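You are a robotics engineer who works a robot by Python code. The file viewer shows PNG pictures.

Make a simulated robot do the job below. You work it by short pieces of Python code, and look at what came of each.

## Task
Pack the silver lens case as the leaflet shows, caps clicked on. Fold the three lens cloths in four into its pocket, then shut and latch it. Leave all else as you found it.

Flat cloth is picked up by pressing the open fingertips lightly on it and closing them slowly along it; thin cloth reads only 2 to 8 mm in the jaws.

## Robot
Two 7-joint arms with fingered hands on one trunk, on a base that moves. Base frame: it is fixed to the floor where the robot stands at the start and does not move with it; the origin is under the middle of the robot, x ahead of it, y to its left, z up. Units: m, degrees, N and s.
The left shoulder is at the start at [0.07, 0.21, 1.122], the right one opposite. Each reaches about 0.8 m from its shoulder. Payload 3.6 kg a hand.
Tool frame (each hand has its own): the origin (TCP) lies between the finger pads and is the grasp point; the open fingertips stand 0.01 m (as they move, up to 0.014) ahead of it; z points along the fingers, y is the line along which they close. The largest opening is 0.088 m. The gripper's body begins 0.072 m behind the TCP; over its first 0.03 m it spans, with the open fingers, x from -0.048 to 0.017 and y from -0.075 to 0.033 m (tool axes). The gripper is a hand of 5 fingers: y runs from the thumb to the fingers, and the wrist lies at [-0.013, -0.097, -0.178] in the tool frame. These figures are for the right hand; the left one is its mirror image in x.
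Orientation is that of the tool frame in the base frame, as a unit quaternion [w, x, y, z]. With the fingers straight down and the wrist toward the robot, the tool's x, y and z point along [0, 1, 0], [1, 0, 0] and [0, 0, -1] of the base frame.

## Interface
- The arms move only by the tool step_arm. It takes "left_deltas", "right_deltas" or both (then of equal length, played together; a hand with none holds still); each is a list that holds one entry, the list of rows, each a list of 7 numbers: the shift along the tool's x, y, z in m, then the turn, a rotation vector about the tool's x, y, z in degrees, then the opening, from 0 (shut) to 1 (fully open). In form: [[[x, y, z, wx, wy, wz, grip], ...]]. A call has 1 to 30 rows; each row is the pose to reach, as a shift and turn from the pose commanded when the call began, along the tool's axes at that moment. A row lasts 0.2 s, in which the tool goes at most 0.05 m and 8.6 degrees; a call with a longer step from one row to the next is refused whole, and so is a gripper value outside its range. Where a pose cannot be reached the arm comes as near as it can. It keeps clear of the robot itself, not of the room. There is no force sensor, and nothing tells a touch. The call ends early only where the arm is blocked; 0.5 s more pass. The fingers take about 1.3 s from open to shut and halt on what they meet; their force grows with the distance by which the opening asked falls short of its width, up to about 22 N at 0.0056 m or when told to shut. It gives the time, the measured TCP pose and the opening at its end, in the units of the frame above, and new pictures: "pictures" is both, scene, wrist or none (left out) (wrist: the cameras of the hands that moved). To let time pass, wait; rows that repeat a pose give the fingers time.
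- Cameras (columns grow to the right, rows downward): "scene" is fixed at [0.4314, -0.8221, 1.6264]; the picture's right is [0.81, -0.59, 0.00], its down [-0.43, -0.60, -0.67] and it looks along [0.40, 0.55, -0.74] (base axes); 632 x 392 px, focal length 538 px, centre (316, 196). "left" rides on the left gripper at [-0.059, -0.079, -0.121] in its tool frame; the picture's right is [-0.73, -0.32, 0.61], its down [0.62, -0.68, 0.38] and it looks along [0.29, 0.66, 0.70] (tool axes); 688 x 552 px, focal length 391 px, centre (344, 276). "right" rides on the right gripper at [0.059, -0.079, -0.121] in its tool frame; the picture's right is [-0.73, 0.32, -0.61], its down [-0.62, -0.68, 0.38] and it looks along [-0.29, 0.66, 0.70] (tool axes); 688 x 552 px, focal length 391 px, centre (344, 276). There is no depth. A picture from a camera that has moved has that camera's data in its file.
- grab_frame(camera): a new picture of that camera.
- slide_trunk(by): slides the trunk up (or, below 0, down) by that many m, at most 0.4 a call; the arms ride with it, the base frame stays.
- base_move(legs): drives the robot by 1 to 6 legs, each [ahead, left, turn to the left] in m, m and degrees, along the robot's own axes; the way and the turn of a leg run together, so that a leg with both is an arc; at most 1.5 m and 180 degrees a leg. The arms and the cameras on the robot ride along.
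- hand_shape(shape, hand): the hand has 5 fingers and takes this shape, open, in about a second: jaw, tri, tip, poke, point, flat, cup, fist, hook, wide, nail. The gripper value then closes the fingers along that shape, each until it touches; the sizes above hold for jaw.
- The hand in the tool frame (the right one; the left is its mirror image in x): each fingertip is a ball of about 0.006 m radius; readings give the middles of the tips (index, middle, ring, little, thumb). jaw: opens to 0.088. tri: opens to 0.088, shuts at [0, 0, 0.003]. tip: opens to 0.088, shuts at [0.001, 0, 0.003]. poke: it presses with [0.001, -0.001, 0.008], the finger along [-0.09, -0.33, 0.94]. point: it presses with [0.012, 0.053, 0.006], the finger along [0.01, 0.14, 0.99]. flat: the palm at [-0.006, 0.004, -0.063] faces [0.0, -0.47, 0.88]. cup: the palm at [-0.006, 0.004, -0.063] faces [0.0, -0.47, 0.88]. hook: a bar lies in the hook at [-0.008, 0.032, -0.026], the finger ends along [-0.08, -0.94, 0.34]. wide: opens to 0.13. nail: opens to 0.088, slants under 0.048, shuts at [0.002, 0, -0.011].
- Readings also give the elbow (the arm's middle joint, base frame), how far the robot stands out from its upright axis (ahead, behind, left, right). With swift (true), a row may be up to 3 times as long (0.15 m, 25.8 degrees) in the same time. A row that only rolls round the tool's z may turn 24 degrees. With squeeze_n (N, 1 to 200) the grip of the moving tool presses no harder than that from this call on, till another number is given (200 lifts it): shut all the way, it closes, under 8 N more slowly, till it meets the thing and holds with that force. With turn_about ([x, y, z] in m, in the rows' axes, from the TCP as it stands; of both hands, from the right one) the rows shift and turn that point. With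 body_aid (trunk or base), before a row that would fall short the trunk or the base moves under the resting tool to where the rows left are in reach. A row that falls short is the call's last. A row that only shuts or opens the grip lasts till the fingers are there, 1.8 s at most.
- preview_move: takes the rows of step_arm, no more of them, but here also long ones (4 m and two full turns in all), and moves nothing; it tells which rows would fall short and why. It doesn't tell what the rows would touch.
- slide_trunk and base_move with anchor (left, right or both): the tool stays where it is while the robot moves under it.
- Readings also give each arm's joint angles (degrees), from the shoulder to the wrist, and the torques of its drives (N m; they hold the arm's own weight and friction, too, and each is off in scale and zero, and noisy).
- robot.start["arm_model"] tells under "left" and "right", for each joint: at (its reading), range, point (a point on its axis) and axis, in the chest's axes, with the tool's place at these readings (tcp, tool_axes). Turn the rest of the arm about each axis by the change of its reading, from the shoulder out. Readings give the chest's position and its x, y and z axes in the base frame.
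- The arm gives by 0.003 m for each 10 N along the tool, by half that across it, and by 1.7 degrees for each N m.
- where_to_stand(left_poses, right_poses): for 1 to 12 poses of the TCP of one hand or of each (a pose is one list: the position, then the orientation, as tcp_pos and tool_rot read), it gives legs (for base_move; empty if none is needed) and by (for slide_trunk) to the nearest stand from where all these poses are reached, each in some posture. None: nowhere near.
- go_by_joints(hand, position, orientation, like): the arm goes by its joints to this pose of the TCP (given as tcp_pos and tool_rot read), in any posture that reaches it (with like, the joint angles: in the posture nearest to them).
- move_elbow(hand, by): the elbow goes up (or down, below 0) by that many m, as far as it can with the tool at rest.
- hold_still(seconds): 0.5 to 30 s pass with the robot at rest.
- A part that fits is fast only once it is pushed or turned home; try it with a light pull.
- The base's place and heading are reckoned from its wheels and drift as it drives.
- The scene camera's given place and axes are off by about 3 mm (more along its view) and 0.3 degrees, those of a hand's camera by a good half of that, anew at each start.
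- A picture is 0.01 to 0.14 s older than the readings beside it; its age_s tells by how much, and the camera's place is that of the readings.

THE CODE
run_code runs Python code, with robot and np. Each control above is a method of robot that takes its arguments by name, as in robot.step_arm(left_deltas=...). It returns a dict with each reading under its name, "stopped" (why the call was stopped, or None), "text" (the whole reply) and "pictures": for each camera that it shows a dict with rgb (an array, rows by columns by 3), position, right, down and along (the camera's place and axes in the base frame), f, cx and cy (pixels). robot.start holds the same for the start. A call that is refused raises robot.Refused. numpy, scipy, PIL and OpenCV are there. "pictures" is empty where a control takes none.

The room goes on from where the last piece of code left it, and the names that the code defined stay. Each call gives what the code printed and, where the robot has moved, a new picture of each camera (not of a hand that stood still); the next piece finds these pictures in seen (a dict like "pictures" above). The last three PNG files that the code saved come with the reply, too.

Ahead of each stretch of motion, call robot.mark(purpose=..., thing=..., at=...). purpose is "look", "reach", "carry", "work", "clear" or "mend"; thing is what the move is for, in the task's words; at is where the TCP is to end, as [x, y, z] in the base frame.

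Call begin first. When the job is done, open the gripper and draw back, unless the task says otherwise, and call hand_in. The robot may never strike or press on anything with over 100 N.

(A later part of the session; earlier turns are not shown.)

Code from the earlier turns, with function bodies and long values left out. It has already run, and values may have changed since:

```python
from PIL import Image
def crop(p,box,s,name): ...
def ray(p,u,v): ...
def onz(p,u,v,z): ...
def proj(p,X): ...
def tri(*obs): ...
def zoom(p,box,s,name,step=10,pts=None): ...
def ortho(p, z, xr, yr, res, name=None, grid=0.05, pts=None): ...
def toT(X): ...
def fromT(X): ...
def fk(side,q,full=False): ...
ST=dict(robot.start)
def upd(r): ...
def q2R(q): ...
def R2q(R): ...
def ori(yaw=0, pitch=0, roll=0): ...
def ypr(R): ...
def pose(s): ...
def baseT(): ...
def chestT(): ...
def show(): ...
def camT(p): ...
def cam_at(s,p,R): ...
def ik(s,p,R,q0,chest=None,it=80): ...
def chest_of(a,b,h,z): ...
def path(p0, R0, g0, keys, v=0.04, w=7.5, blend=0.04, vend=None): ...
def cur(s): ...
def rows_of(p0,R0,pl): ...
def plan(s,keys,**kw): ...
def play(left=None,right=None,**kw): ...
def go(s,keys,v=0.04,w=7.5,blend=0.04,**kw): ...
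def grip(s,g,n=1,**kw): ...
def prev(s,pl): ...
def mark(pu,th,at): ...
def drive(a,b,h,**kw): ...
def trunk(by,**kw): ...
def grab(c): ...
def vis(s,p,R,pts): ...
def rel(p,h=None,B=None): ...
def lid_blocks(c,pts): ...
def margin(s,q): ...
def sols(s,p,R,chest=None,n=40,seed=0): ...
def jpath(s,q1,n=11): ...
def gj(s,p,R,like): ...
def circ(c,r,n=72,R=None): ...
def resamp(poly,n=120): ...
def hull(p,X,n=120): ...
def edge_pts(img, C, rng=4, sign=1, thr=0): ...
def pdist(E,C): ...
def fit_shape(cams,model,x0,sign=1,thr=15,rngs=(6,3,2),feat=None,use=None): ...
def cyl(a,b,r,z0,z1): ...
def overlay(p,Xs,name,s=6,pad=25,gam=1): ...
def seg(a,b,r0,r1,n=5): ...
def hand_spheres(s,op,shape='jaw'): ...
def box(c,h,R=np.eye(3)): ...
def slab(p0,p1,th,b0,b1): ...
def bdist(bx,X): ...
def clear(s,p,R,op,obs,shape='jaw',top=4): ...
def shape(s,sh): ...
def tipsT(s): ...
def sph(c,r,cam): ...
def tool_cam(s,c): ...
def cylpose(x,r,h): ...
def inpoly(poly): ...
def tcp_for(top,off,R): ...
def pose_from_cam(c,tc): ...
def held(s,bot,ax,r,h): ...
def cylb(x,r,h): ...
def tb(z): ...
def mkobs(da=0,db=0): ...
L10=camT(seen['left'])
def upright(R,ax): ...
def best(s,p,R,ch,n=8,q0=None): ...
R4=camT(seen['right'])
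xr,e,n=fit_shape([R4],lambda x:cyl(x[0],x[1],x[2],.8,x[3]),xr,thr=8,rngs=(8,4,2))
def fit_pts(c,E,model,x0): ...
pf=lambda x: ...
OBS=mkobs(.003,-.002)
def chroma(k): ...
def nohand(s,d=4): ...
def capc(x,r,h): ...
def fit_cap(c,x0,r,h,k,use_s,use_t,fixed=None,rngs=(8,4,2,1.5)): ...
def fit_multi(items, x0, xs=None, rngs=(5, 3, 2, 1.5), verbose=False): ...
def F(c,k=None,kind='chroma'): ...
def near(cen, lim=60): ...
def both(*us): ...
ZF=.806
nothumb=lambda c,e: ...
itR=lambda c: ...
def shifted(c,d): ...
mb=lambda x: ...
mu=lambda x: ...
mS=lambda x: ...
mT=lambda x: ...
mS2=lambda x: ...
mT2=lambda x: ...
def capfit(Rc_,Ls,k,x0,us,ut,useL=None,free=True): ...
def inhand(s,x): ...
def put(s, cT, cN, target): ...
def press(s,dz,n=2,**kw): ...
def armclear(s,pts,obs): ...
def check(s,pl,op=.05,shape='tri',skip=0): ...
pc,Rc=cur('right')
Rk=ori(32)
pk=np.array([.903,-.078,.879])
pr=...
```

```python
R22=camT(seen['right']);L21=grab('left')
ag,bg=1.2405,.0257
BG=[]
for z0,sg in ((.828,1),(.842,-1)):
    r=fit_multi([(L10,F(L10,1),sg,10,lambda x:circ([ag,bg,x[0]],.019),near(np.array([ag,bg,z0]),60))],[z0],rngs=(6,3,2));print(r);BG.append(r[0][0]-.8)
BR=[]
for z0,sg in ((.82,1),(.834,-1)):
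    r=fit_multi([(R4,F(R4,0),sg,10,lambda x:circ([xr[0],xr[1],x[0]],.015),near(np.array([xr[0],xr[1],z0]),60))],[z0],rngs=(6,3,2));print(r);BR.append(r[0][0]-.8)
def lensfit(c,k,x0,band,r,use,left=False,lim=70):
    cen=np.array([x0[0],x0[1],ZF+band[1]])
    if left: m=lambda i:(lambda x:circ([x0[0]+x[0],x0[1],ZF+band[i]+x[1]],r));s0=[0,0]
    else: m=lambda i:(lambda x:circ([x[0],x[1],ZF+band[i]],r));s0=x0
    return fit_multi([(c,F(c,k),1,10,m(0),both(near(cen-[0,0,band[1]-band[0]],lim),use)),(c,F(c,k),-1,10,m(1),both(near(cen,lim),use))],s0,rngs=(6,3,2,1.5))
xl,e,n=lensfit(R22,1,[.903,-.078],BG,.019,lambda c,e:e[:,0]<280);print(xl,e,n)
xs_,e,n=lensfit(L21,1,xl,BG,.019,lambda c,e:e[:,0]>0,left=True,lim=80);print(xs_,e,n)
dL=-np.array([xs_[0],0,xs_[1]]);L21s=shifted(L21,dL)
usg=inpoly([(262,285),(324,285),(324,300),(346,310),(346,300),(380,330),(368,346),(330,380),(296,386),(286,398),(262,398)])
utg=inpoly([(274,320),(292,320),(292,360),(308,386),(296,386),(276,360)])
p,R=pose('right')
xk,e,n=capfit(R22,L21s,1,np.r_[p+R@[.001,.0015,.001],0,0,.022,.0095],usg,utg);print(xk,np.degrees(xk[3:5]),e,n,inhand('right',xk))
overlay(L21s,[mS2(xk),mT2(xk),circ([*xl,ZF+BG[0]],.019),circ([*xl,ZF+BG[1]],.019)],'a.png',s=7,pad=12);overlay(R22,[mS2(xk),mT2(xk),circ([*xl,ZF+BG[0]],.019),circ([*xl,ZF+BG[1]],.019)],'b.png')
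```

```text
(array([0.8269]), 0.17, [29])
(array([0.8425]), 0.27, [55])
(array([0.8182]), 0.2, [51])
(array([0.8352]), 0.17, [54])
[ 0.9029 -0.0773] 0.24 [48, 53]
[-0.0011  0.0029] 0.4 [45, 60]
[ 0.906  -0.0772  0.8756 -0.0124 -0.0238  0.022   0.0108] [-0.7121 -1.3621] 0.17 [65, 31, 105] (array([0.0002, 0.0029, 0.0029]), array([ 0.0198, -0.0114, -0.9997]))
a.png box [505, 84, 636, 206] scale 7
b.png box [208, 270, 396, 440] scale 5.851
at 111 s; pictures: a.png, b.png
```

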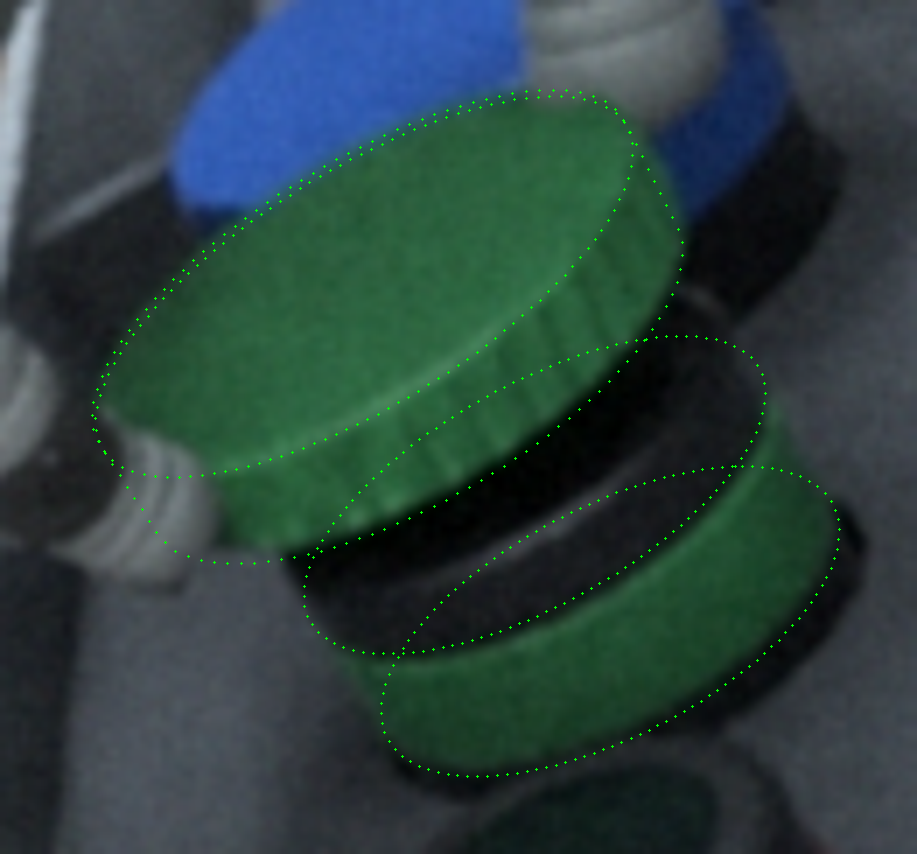

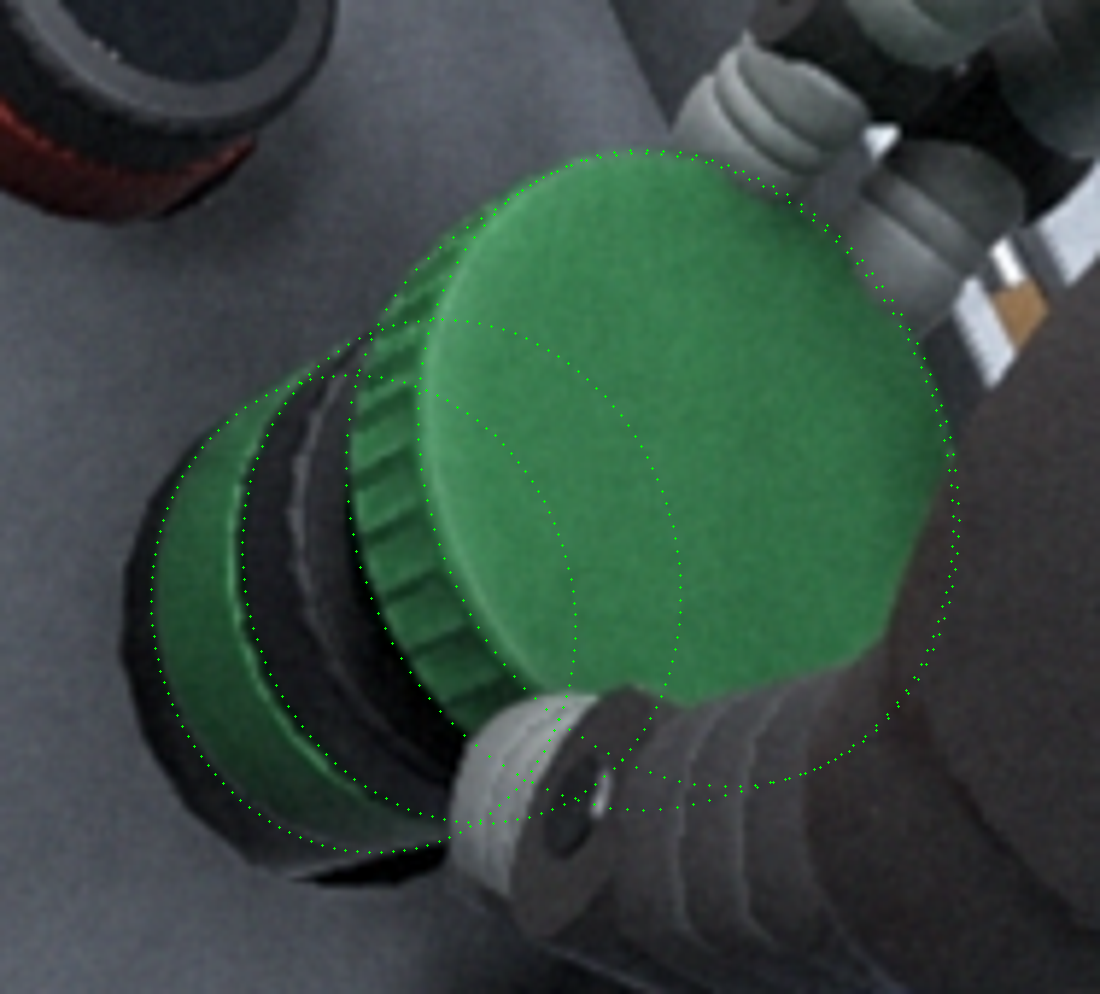

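```python
capT,capN=inhand('right',np.r_[xk[:3],xk[3:5]*.5])
p,R=pose('right');e0=p-cur('right')[0];print(e0)
P1,Rk=put('right',capT,capN,[xl[0],xl[1],.869])
mark('work','green cap',P1-[0,0,.012])
go('right',[(P1,Rk),(P1-[0,0,.0145],Rk)],v=.005,blend=.002)
p,R=pose('right');print('cap top',p+R@capT,'give',p-cur('right')[0]-e0,ST['right_opening'])
R23,L22=grab('right'),shifted(grab('left'),dL)
zoom(L22,(510,80,650,230),6,'a.png',pts=circ([*xl,.858],.022,16));zoom(R23,(220,270,400,450),5.5,'b.png',pts=circ([*xl,.858],.022,16))
```

```text
[ 0.0006 -0.0009 -0.0005]
cap top [ 0.9029 -0.0771  0.8568] give [0.     0.0003 0.0023] 0.0368
at 112 s; pictures: scene, right, a.png, b.png
```

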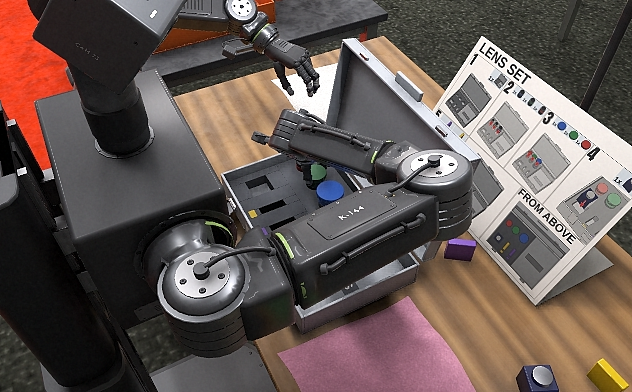

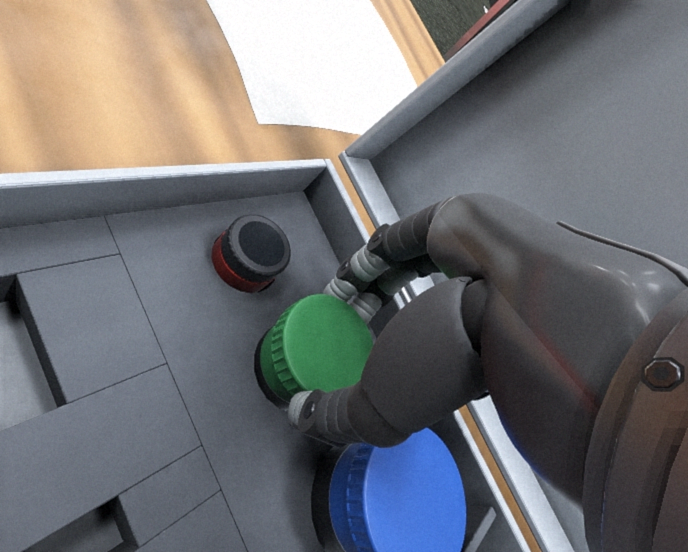

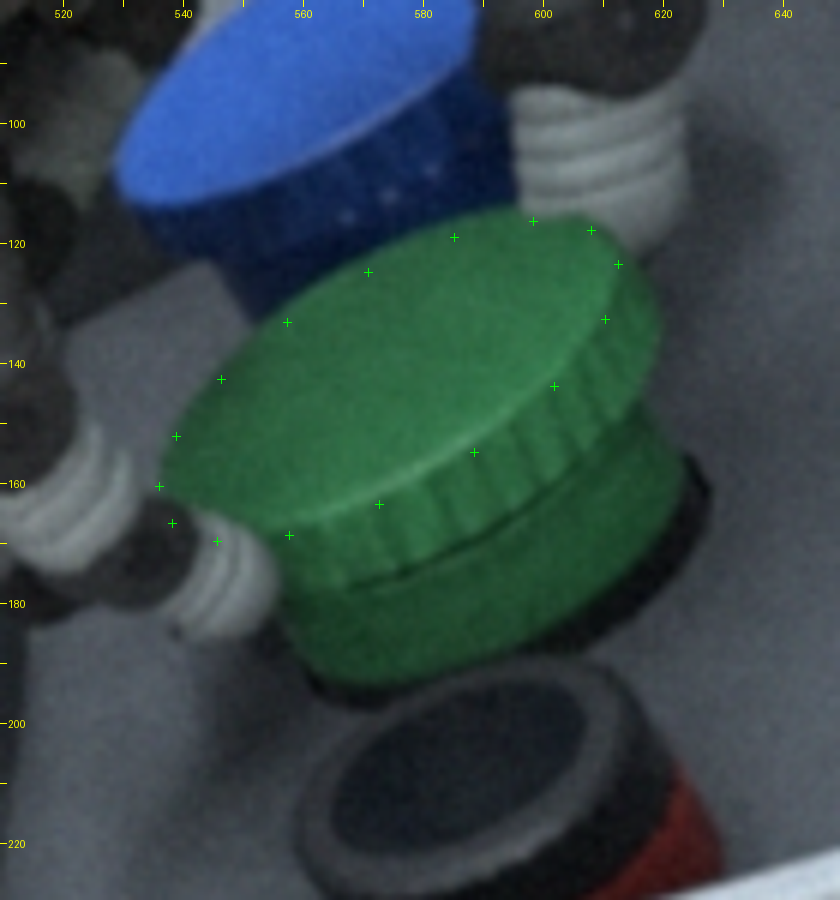

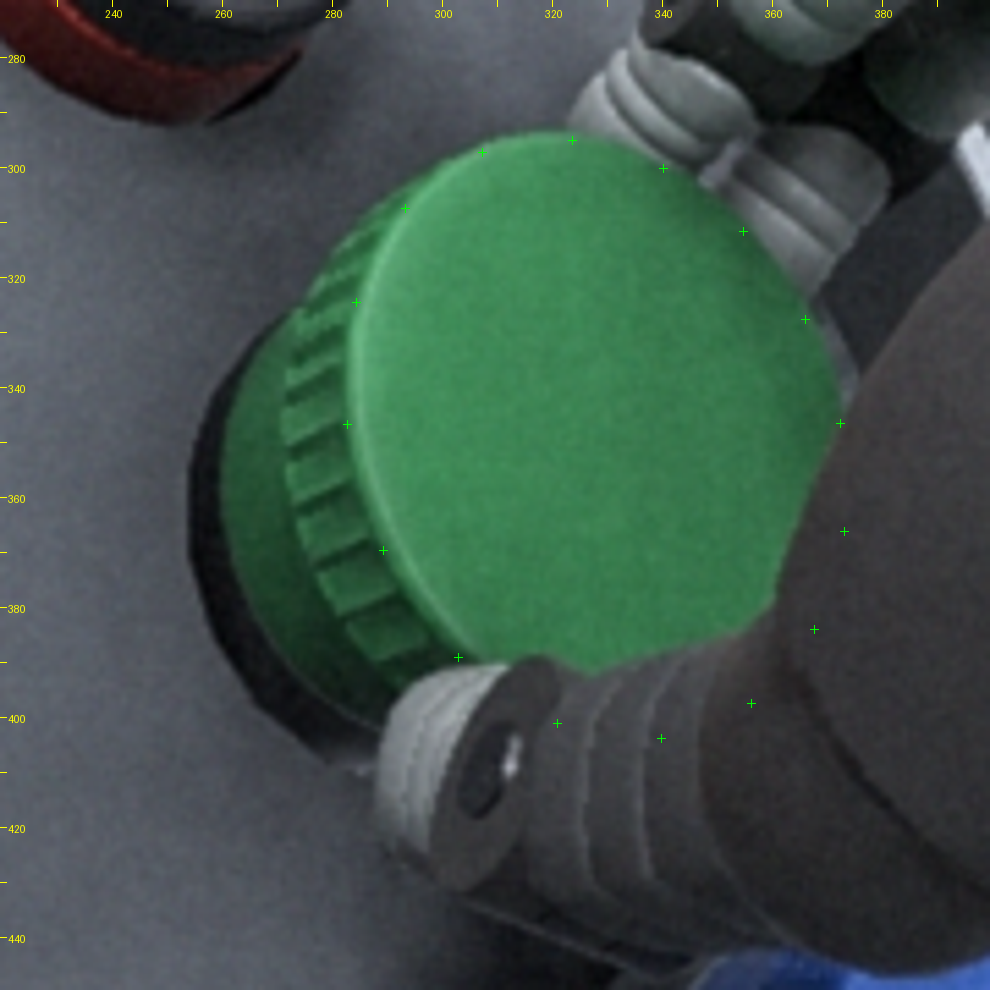

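```python
press('right',-.0065,4,squeeze_n=22)
L23=shifted(grab('left'),dL);zoom(L23,(510,80,650,230),6,'a.png',pts=circ([*xl,.858],.022,16))
press('right',+.0135,4)
L24=shifted(grab('left'),dL);zoom(L24,(510,80,650,230),6,'b.png',pts=circ([*xl,.858],.022,16))
```

```text
right off by [ 0.0008 -0.0007  0.0058]
tcp [ 0.9007 -0.0789  0.8572] give [0.0002 0.0002 0.0063] open 0.0331 [0.008, 0.0243, 0.003] [-0.0003, -0.0249, 0.0019]
tcp [ 0.9005 -0.0791  0.8641] give [-0.     -0.     -0.0003] open 0.0325 [0.008, 0.0243, 0.003] [0.0001, -0.0251, 0.0032]
at 115 s; pictures: scene, right, a.png, b.png
```

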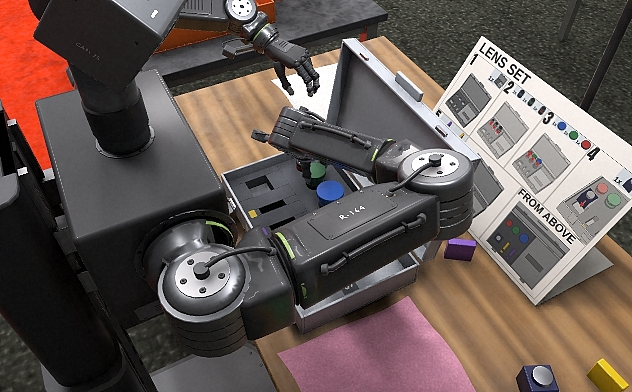

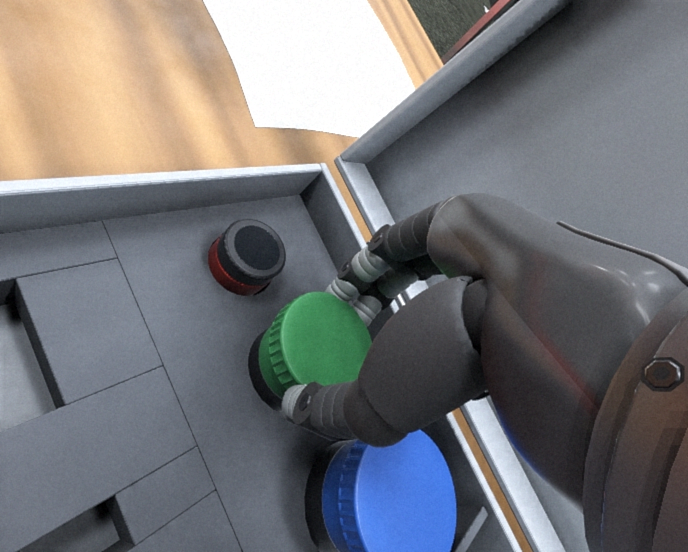

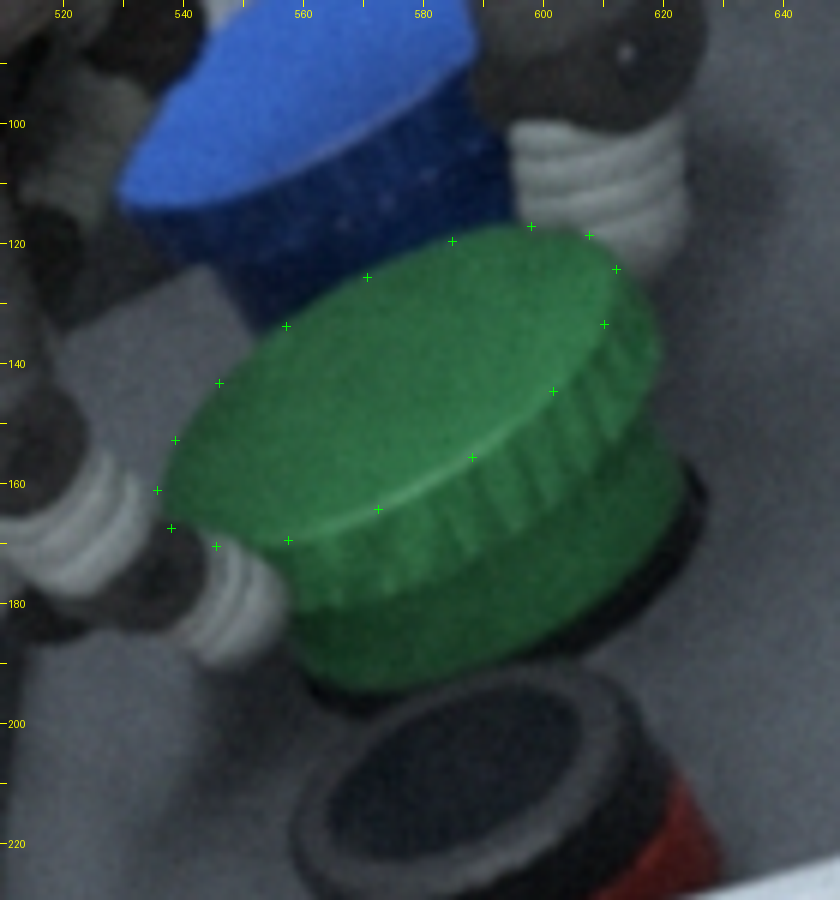

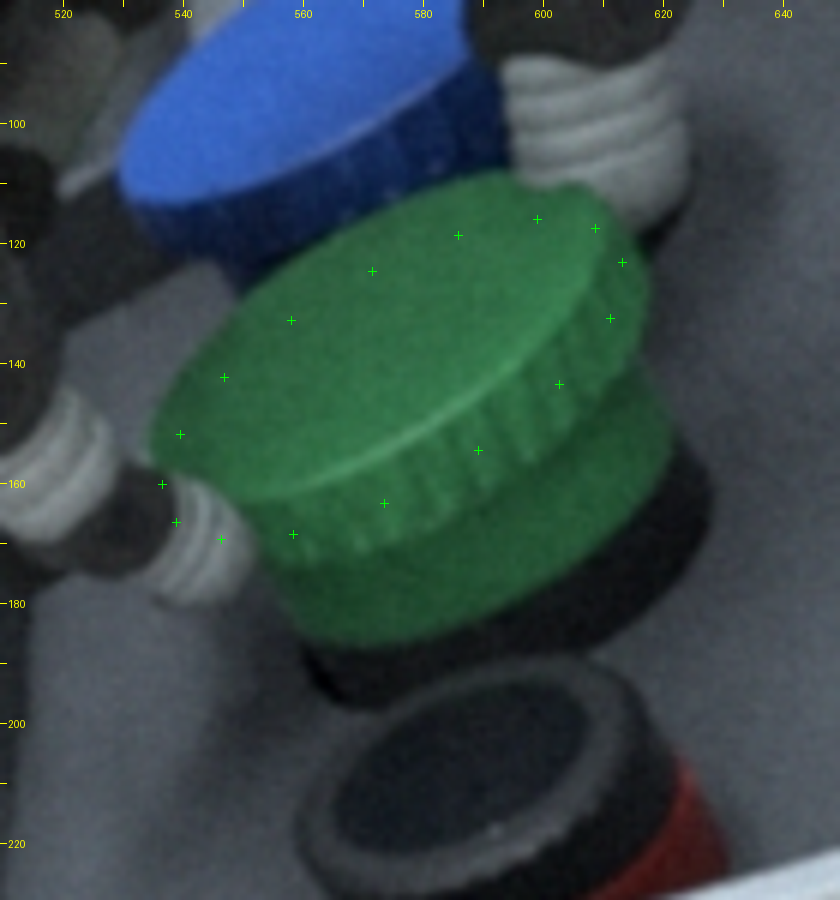

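```python
press('right',-.007,3)
pc,Rc=cur('right')
mark('clear','green cap',pc+[0,0,.03])
grip('right',.6)
Rcap=ori(-20);pcap=np.array([1.138,-.776,.8107])
pr=plan('right',[(pc+[0,0,.035],Rc,.6),([.895,-.14,.90],ori(40)),([.90,-.28,.895],ori(55)),([.90,-.40,.895],ori(55)),([.97,-.58,.905],ori(20)),([1.115,-.76,.89],Rcap,.58),(pcap+[0,0,.04],Rcap,.58)],blend=.05)
if check('right',pr+[(pcap,Rcap,.5)],skip=2):
    mark('reach','red cap',pcap)
    play(right=pr);show()
    R24=grab('right')
    xc,e,n=fit_shape([R24],lambda x:cyl(x[0],x[1],x[2],.8,x[3]),[1.138,-.776,.018,.809],thr=8,rngs=(12,6,2),feat=chroma(0),use=lambda c,e:e[:,0]+e[:,1]*1.3<818);print(xc,e,n)
    overlay(R24,[cyl(xc[0],xc[1],xc[2],.8,xc[3]),circ([xc[0],xc[1],xc[3]],xc[2])],'a.png')
```

```text
tcp [ 0.9002 -0.0793  0.8585] give [-0.0003 -0.0003  0.0011] open 0.0322 [0.0069, 0.0251, 0.0034] [0.0009, -0.0248, 0.0036]
every row is in reach | hand (0.0012, 'fingers', 'table') | arm (0.063, 'lidR') | margin 6.7 end q [  87.   54. -121.   44.  108.  -29.   10.] elbow [ 0.79 -0.66  1.1 ]
left [0.9608 0.0996 0.9207] ypr [-58.6  22.   -0. ] open 0.0438 tri q [115.3, 92.1, -127.9, 108.3, 141.8, -42.7, -72.6] elb [0.607 0.296 1.111]
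right [ 1.1387 -0.7766  0.85  ] ypr [-20.1  -0.1   0.2] open 0.0519 tri q [92.5, 57.6, -118.6, 50.6, 98.9, -34.4, 15.7] elb [ 0.773 -0.677  1.117]
base [ 0.5212 -0.2196 -0.05  ] chest z 1.1224 t 123.3 stopped None
[ 1.1367 -0.7769  0.0185  0.8078] 0.11126618656664035 93
a.png box [208, 314, 337, 447] scale 6
at 123 s; pictures: scene, right, a.png
```

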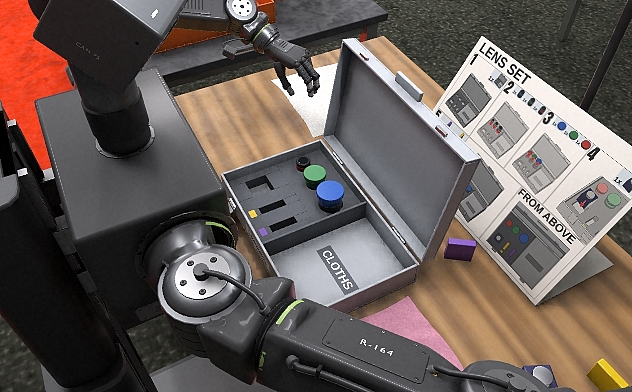

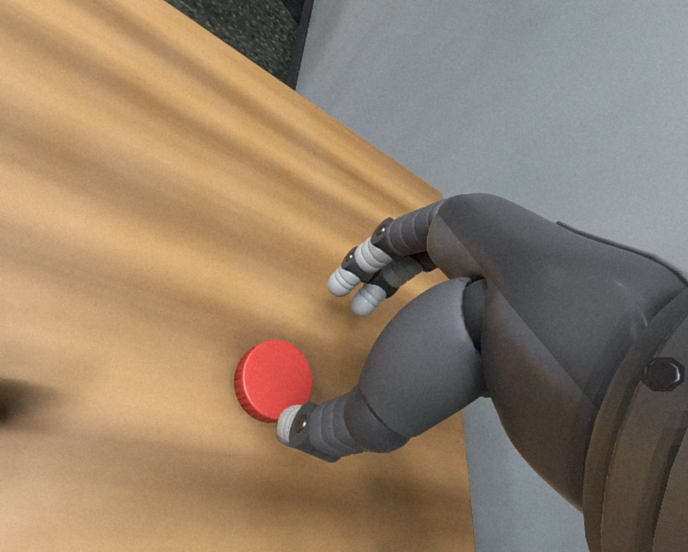

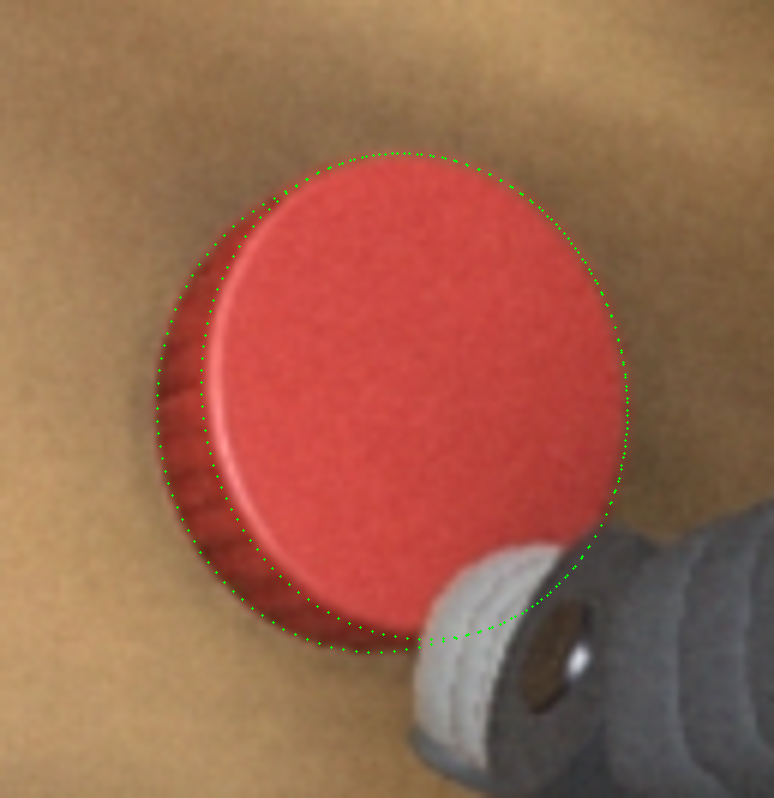

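```python
p,R=pose('right');e0=p-cur('right')[0];print(e0)
pcap=np.array([xc[0],xc[1],.8104])-Rcap@np.array([.0005,.0015,0])-e0
go('right',[(pcap+[0,0,.015],Rcap,.54),(pcap,Rcap,.52)],v=.015,blend=.008)
grip('right',0,squeeze_n=12);show();print(ST['right_fingertips'])
R25=grab('right');zoom(R25,(235,270,395,440),6,'a.png')
pc,Rc=cur('right')
for yaw in (22,28,34):
    Rk=ori(yaw);pk=np.array([.901,-.025,.872])
    pr=plan('right',[(pc+[0,0,.075],),([.97,-.58,.905],ori(20)),([.90,-.40,.895],ori(55)),([.90,-.28,.895],ori(55)),([.895,-.10,.90],ori(36)),(pk+[0,0,.012],Rk),(pk,Rk)],blend=.05)
    ok=check('right',pr+[(pk-[0,0,.026],Rk,0)],op=.042,skip=2)
    if ok: break
```

```text
[ 0.0007 -0.0006 -0.0007]
left [0.9608 0.0996 0.9207] ypr [-58.6  22.   -0. ] open 0.0438 tri q [115.3, 92.1, -127.9, 108.3, 141.8, -42.7, -72.6] elb [0.607 0.296 1.111]
right [ 1.1352 -0.777   0.8111] ypr [-20.1  -0.1   0.2] open 0.031 tri q [86.0, 56.0, -116.7, 47.4, 100.7, -30.3, 14.1] elb [ 0.779 -0.672  1.096]
base [ 0.5212 -0.2196 -0.05  ] chest z 1.1224 t 125.9 stopped None
[[0.0078, 0.0212, 0.0032], [-0.0068, 0.0197, 0.0036], [-0.021, -0.0056, -0.0492], [-0.03, -0.008, -0.0537], [0.0005, -0.0226, 0.0025]]
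every row is in reach | hand (0.0065, 'fingers', 'foam') | arm (0.053, 'lidR') | margin 2.2 end q [  88.  -11. -106.   98.   47.  -76.   98.] elbow [ 0.88 -0.35  1.1 ]
at 126 s; pictures: scene, right, a.png
```

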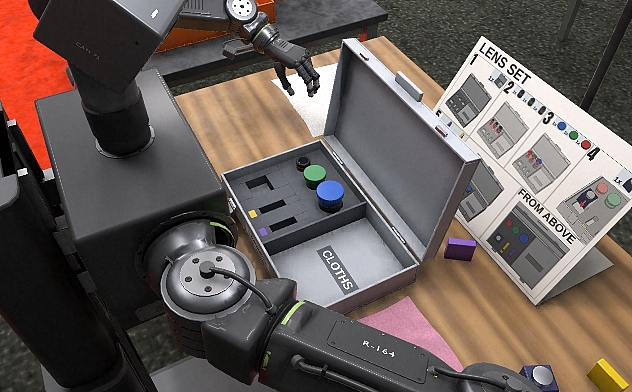

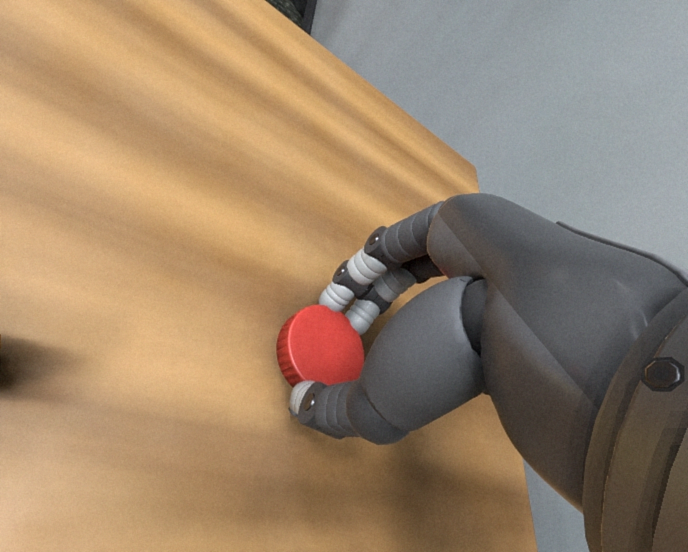

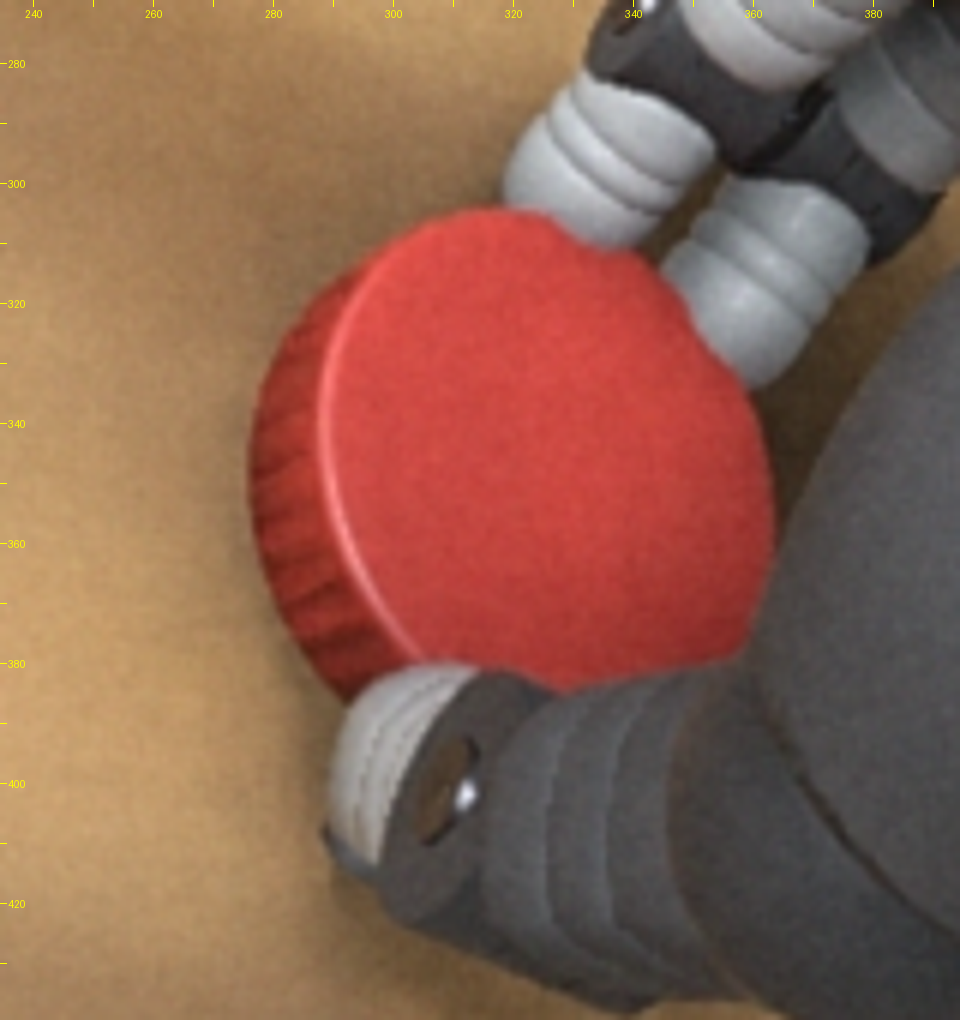

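```python
mark('carry','red cap',pk)
play(right=pr);show()
R26=grab('right');L25=grab('left');Image.fromarray(L25['rgb']).save('a.png')
```

```text
left [0.9608 0.1006 0.9203] ypr [-58.6  22.1   0.1] open 0.0438 tri q [117.8, 92.0, -130.3, 108.5, 141.5, -42.6, -72.3] elb [0.607 0.296 1.111]
right [ 0.9011 -0.0254  0.8714] ypr [22.1 -0.1  0.1] open 0.0287 tri q [88.6, -9.5, -102.0, 100.3, 48.8, -79.7, 95.4] elb [ 0.885 -0.354  1.109]
base [ 0.5212 -0.2196 -0.05  ] chest z 1.1226 t 132.2 stopped None
at 132 s; pictures: scene, right, a.png
```

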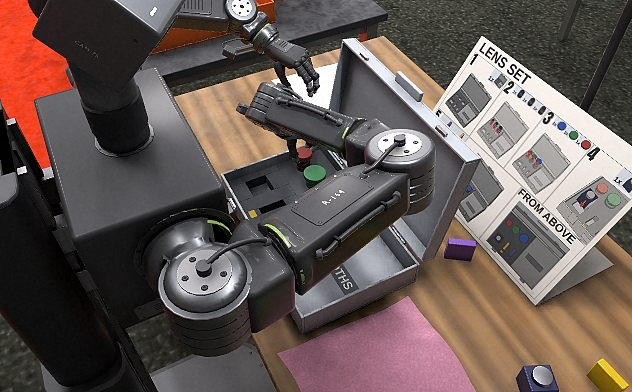

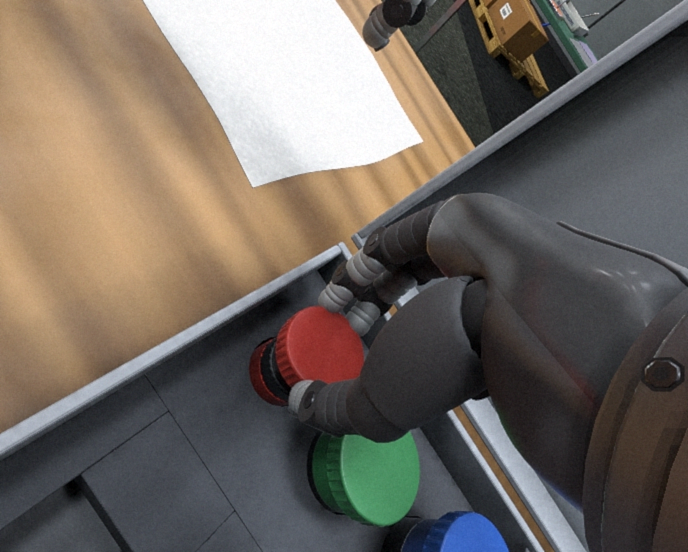

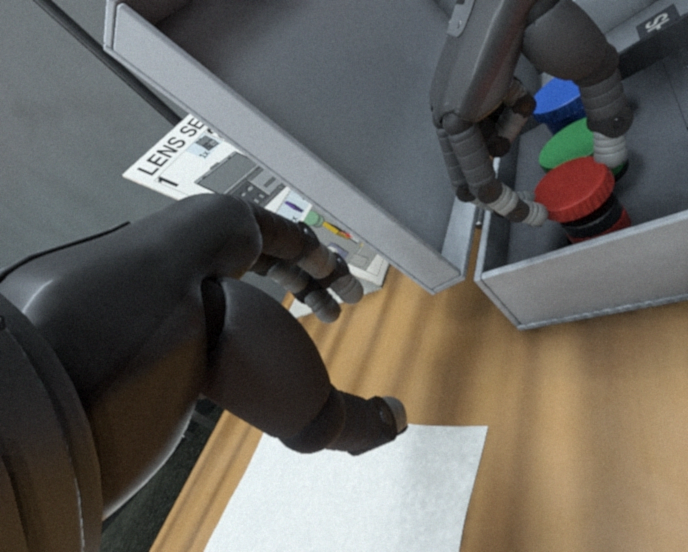

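```python
cen=np.array([.903,-.024,ZF+BR[1]])
xl,e,n=fit_multi([(R26,F(R26,0),-1,10,lambda x:circ([x[0],x[1],ZF+BR[1]],.015),both(near(cen,80),lambda c,e:e[:,0]<286))],[.903,-.024]);print('band',xl,e,n)
for c in (R22,R23):
    x,e,n=fit_multi([(c,F(c),1,10,lambda x:circ([x[0],x[1],ZF+.0405],x[2]),lambda c,e:~near(np.array([.903,-.024,ZF+.04]),100)(c,e))],[.903,-.024,.0147]);print('top',x,e,n)
xs_,e,n=fit_multi([(L21,F(L21),1,6,lambda x:circ([xl[0]+x[0],xl[1],ZF+.0405+x[1]],.0147),lambda c,e:(e[:,0]<575)|(e[:,0]>606)),(L21,F(L21,0),-1,10,lambda x:circ([xl[0]+x[0],xl[1],ZF+BR[1]+x[1]],.015),lambda c,e:(e[:,0]>612)&(e[:,1]>205)&(e[:,1]<226))],-dL[[0,2]]);print('left offset',xs_,e,n,-dL)
L25s=shifted(L25,dL)
usr=inpoly([(268,295),(320,295),(322,308),(344,320),(346,334),(370,330),(364,360),(330,380),(300,378),(290,390),(268,390)])
utr=inpoly([(282,325),(298,325),(298,355),(310,378),(299,378),(284,355)])
p,R=pose('right')
xk,e,n=capfit(R26,L25s,0,np.r_[p+R@[.0003,.0025,.003],0,0,.018,.0105],usr,utr,useL=lambda c,e:~((e[:,0]<552)&(e[:,1]>200)));print(xk,np.degrees(xk[3:5]),e,n,inhand('right',xk))
overlay(L25s,[mS2(xk),mT2(xk),circ([*xl,ZF+.041],.0147),circ([*xl,ZF+BR[1]],.015)],'a.png',s=7,pad=12);overlay(R26,[mS2(xk),mT2(xk),circ([*xl,ZF+.041],.0147),circ([*xl,ZF+BR[1]],.015)],'b.png')
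overlay(shifted(L21,dL),[circ([*xl,ZF+.041],.0147),circ([*xl,ZF+BR[1]],.015)],'c.png',s=7,pad=12)
```

```text
band [ 0.9016 -0.0252] 0.3 [56]
top [ 0.9021 -0.0248  0.0147] 0.08 [67]
top [ 0.9021 -0.0245  0.0147] 0.08 [69]
left offset [-0.0009  0.0026] 0.36 [38, 19] [-0.0011  0.      0.0029]
[ 0.9029 -0.024   0.8683 -0.0623  0.0103  0.0181  0.0108] [-3.572   0.5899] 0.17 [60, 33, 97] (array([0.0006, 0.0022, 0.0031]), array([ 0.0554,  0.0318, -0.998 ]))
a.png box [519, 144, 634, 248] scale 7
b.png box [236, 280, 388, 426] scale 6
c.png box [546, 176, 634, 248] scale 7
at 132 s; pictures: a.png, b.png, c.png
```

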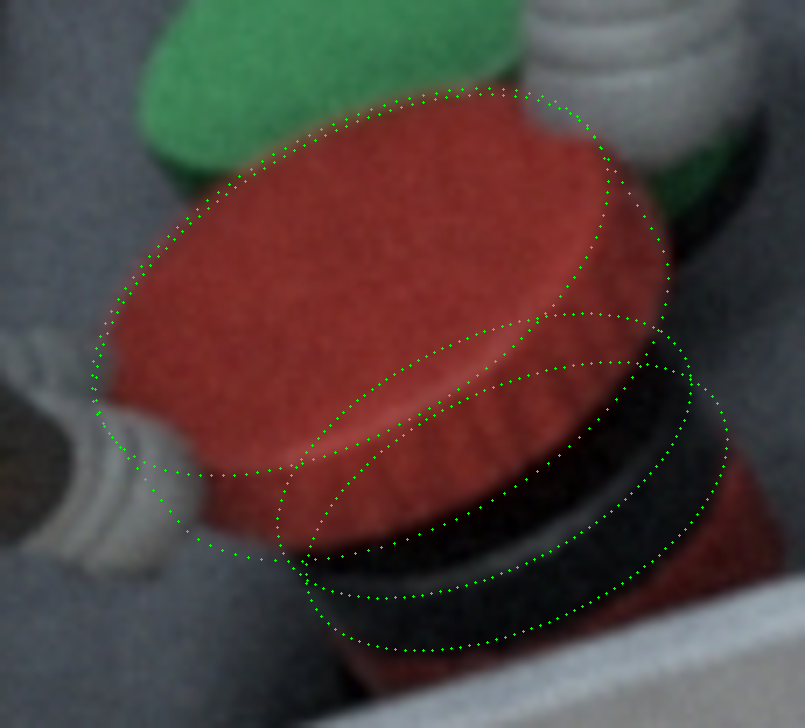

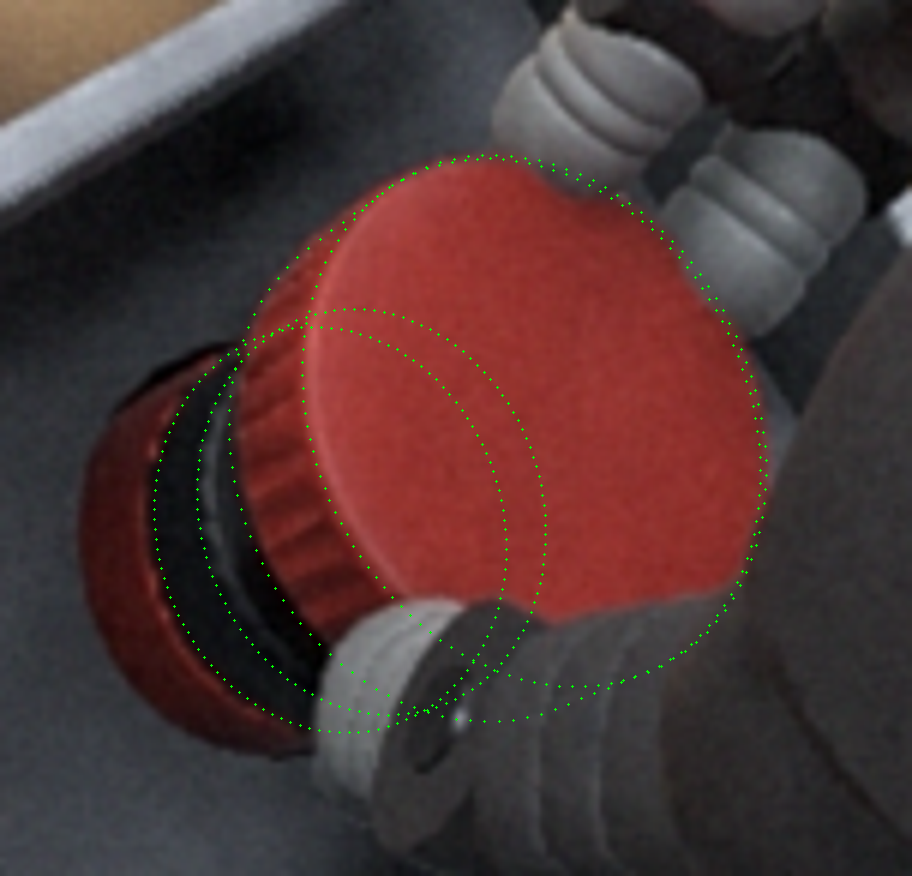

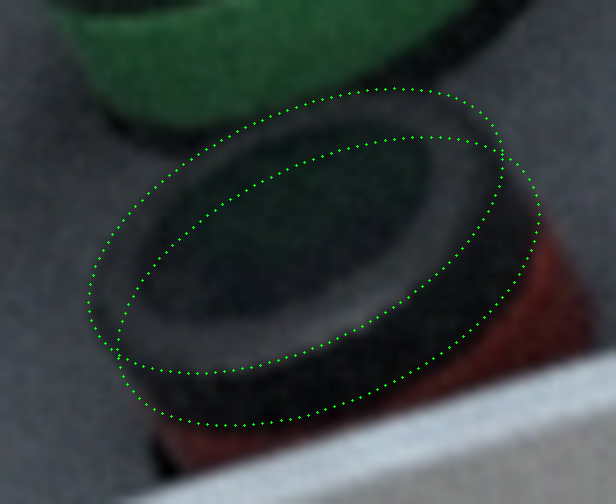

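```python
xl=np.array([.9018,-.025])
capT,capN=inhand('right',np.r_[xk[:3],xk[3:5]*.75])
p,R=pose('right');e0=p-cur('right')[0];print(e0)
P1,Rk=put('right',capT,capN,[xl[0],xl[1],.861])
mark('work','red cap',P1-[0,0,.012])
go('right',[(P1,Rk),(P1-[0,0,.0145],Rk)],v=.005,blend=.002)
p,R=pose('right');print('cap top',p+R@capT,'give',p-cur('right')[0]-e0,ST['right_opening'])
R27,L26=grab('right'),shifted(grab('left'),dL)
zoom(L26,(520,140,660,260),6,'a.png',pts=circ([*xl,.85],.018,16));zoom(R27,(220,270,400,450),5.5,'b.png',pts=circ([*xl,.85],.018,16))
```

```text
[ 0.0001 -0.0004 -0.0006]
cap top [ 0.9024 -0.0252  0.8492] give [ 0.0006 -0.0002  0.0027] 0.0287
at 134 s; pictures: scene, right, a.png, b.png
```

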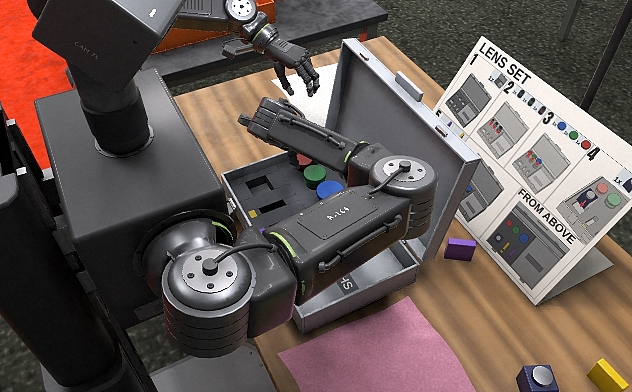

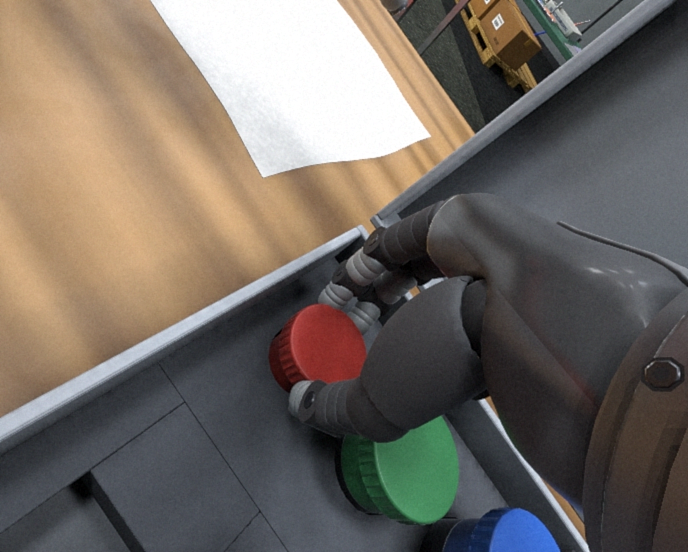

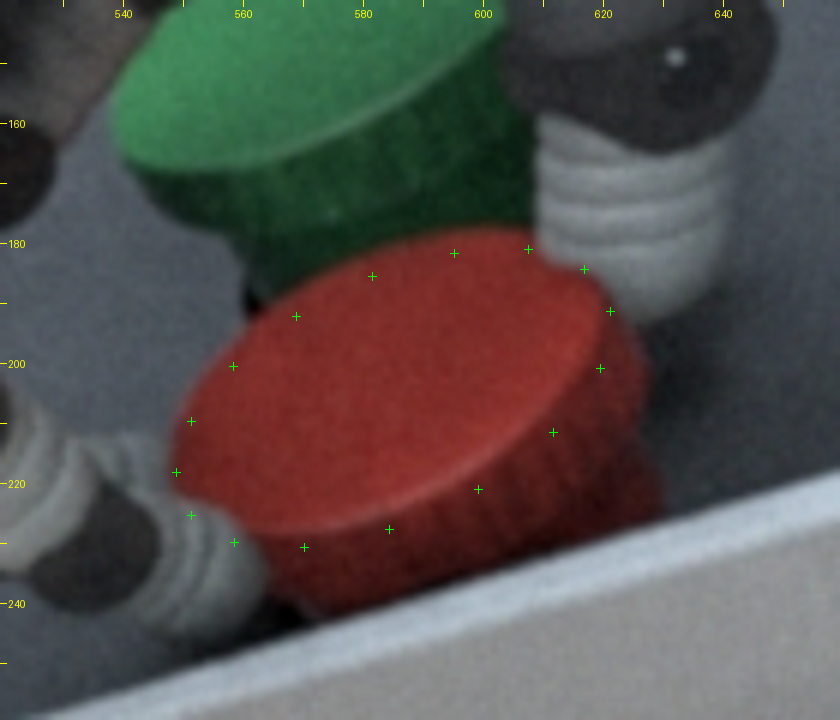

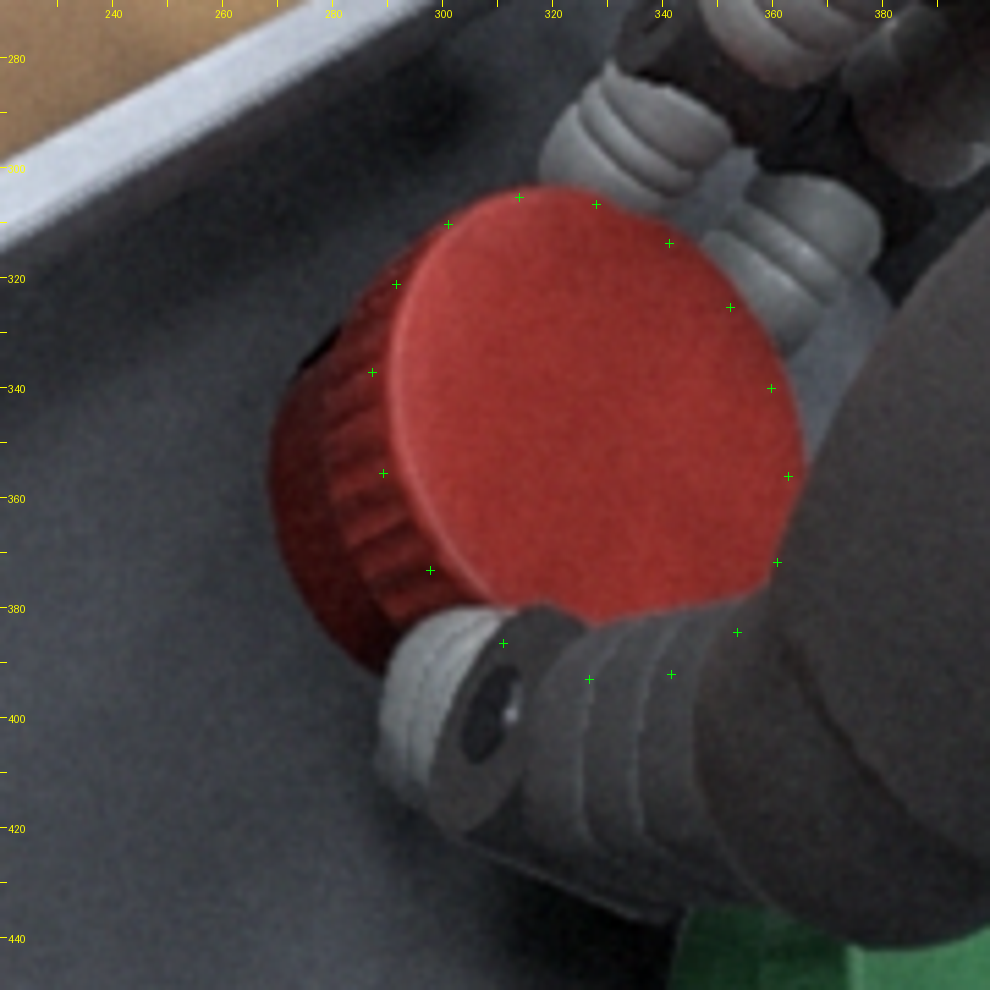

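```python
press('right',-.0065,4,squeeze_n=22)
L27=shifted(grab('left'),dL);zoom(L27,(520,140,660,260),6,'a.png',pts=circ([*xl,.85],.018,16))
press('right',+.0145,4)
L28=shifted(grab('left'),dL);zoom(L28,(520,140,660,260),6,'b.png',pts=circ([*xl,.85],.018,16))
R28=grab('right');zoom(R28,(220,270,400,450),5,'c.png')
```

```text
right off by [ 0.0006 -0.0005  0.0057]
tcp [ 0.9004 -0.0267  0.8493] give [ 0.0005 -0.0001  0.0063] open 0.0264 [0.006, 0.0202, 0.0032] [0.0003, -0.0214, 0.0017]
tcp [ 0.9005 -0.0272  0.8577] give [ 0.0006 -0.0006  0.0002] open 0.0249 [0.006, 0.0202, 0.0032] [0.0001, -0.0227, 0.0028]
at 136 s; pictures: scene, right, a.png, b.png, c.png
```

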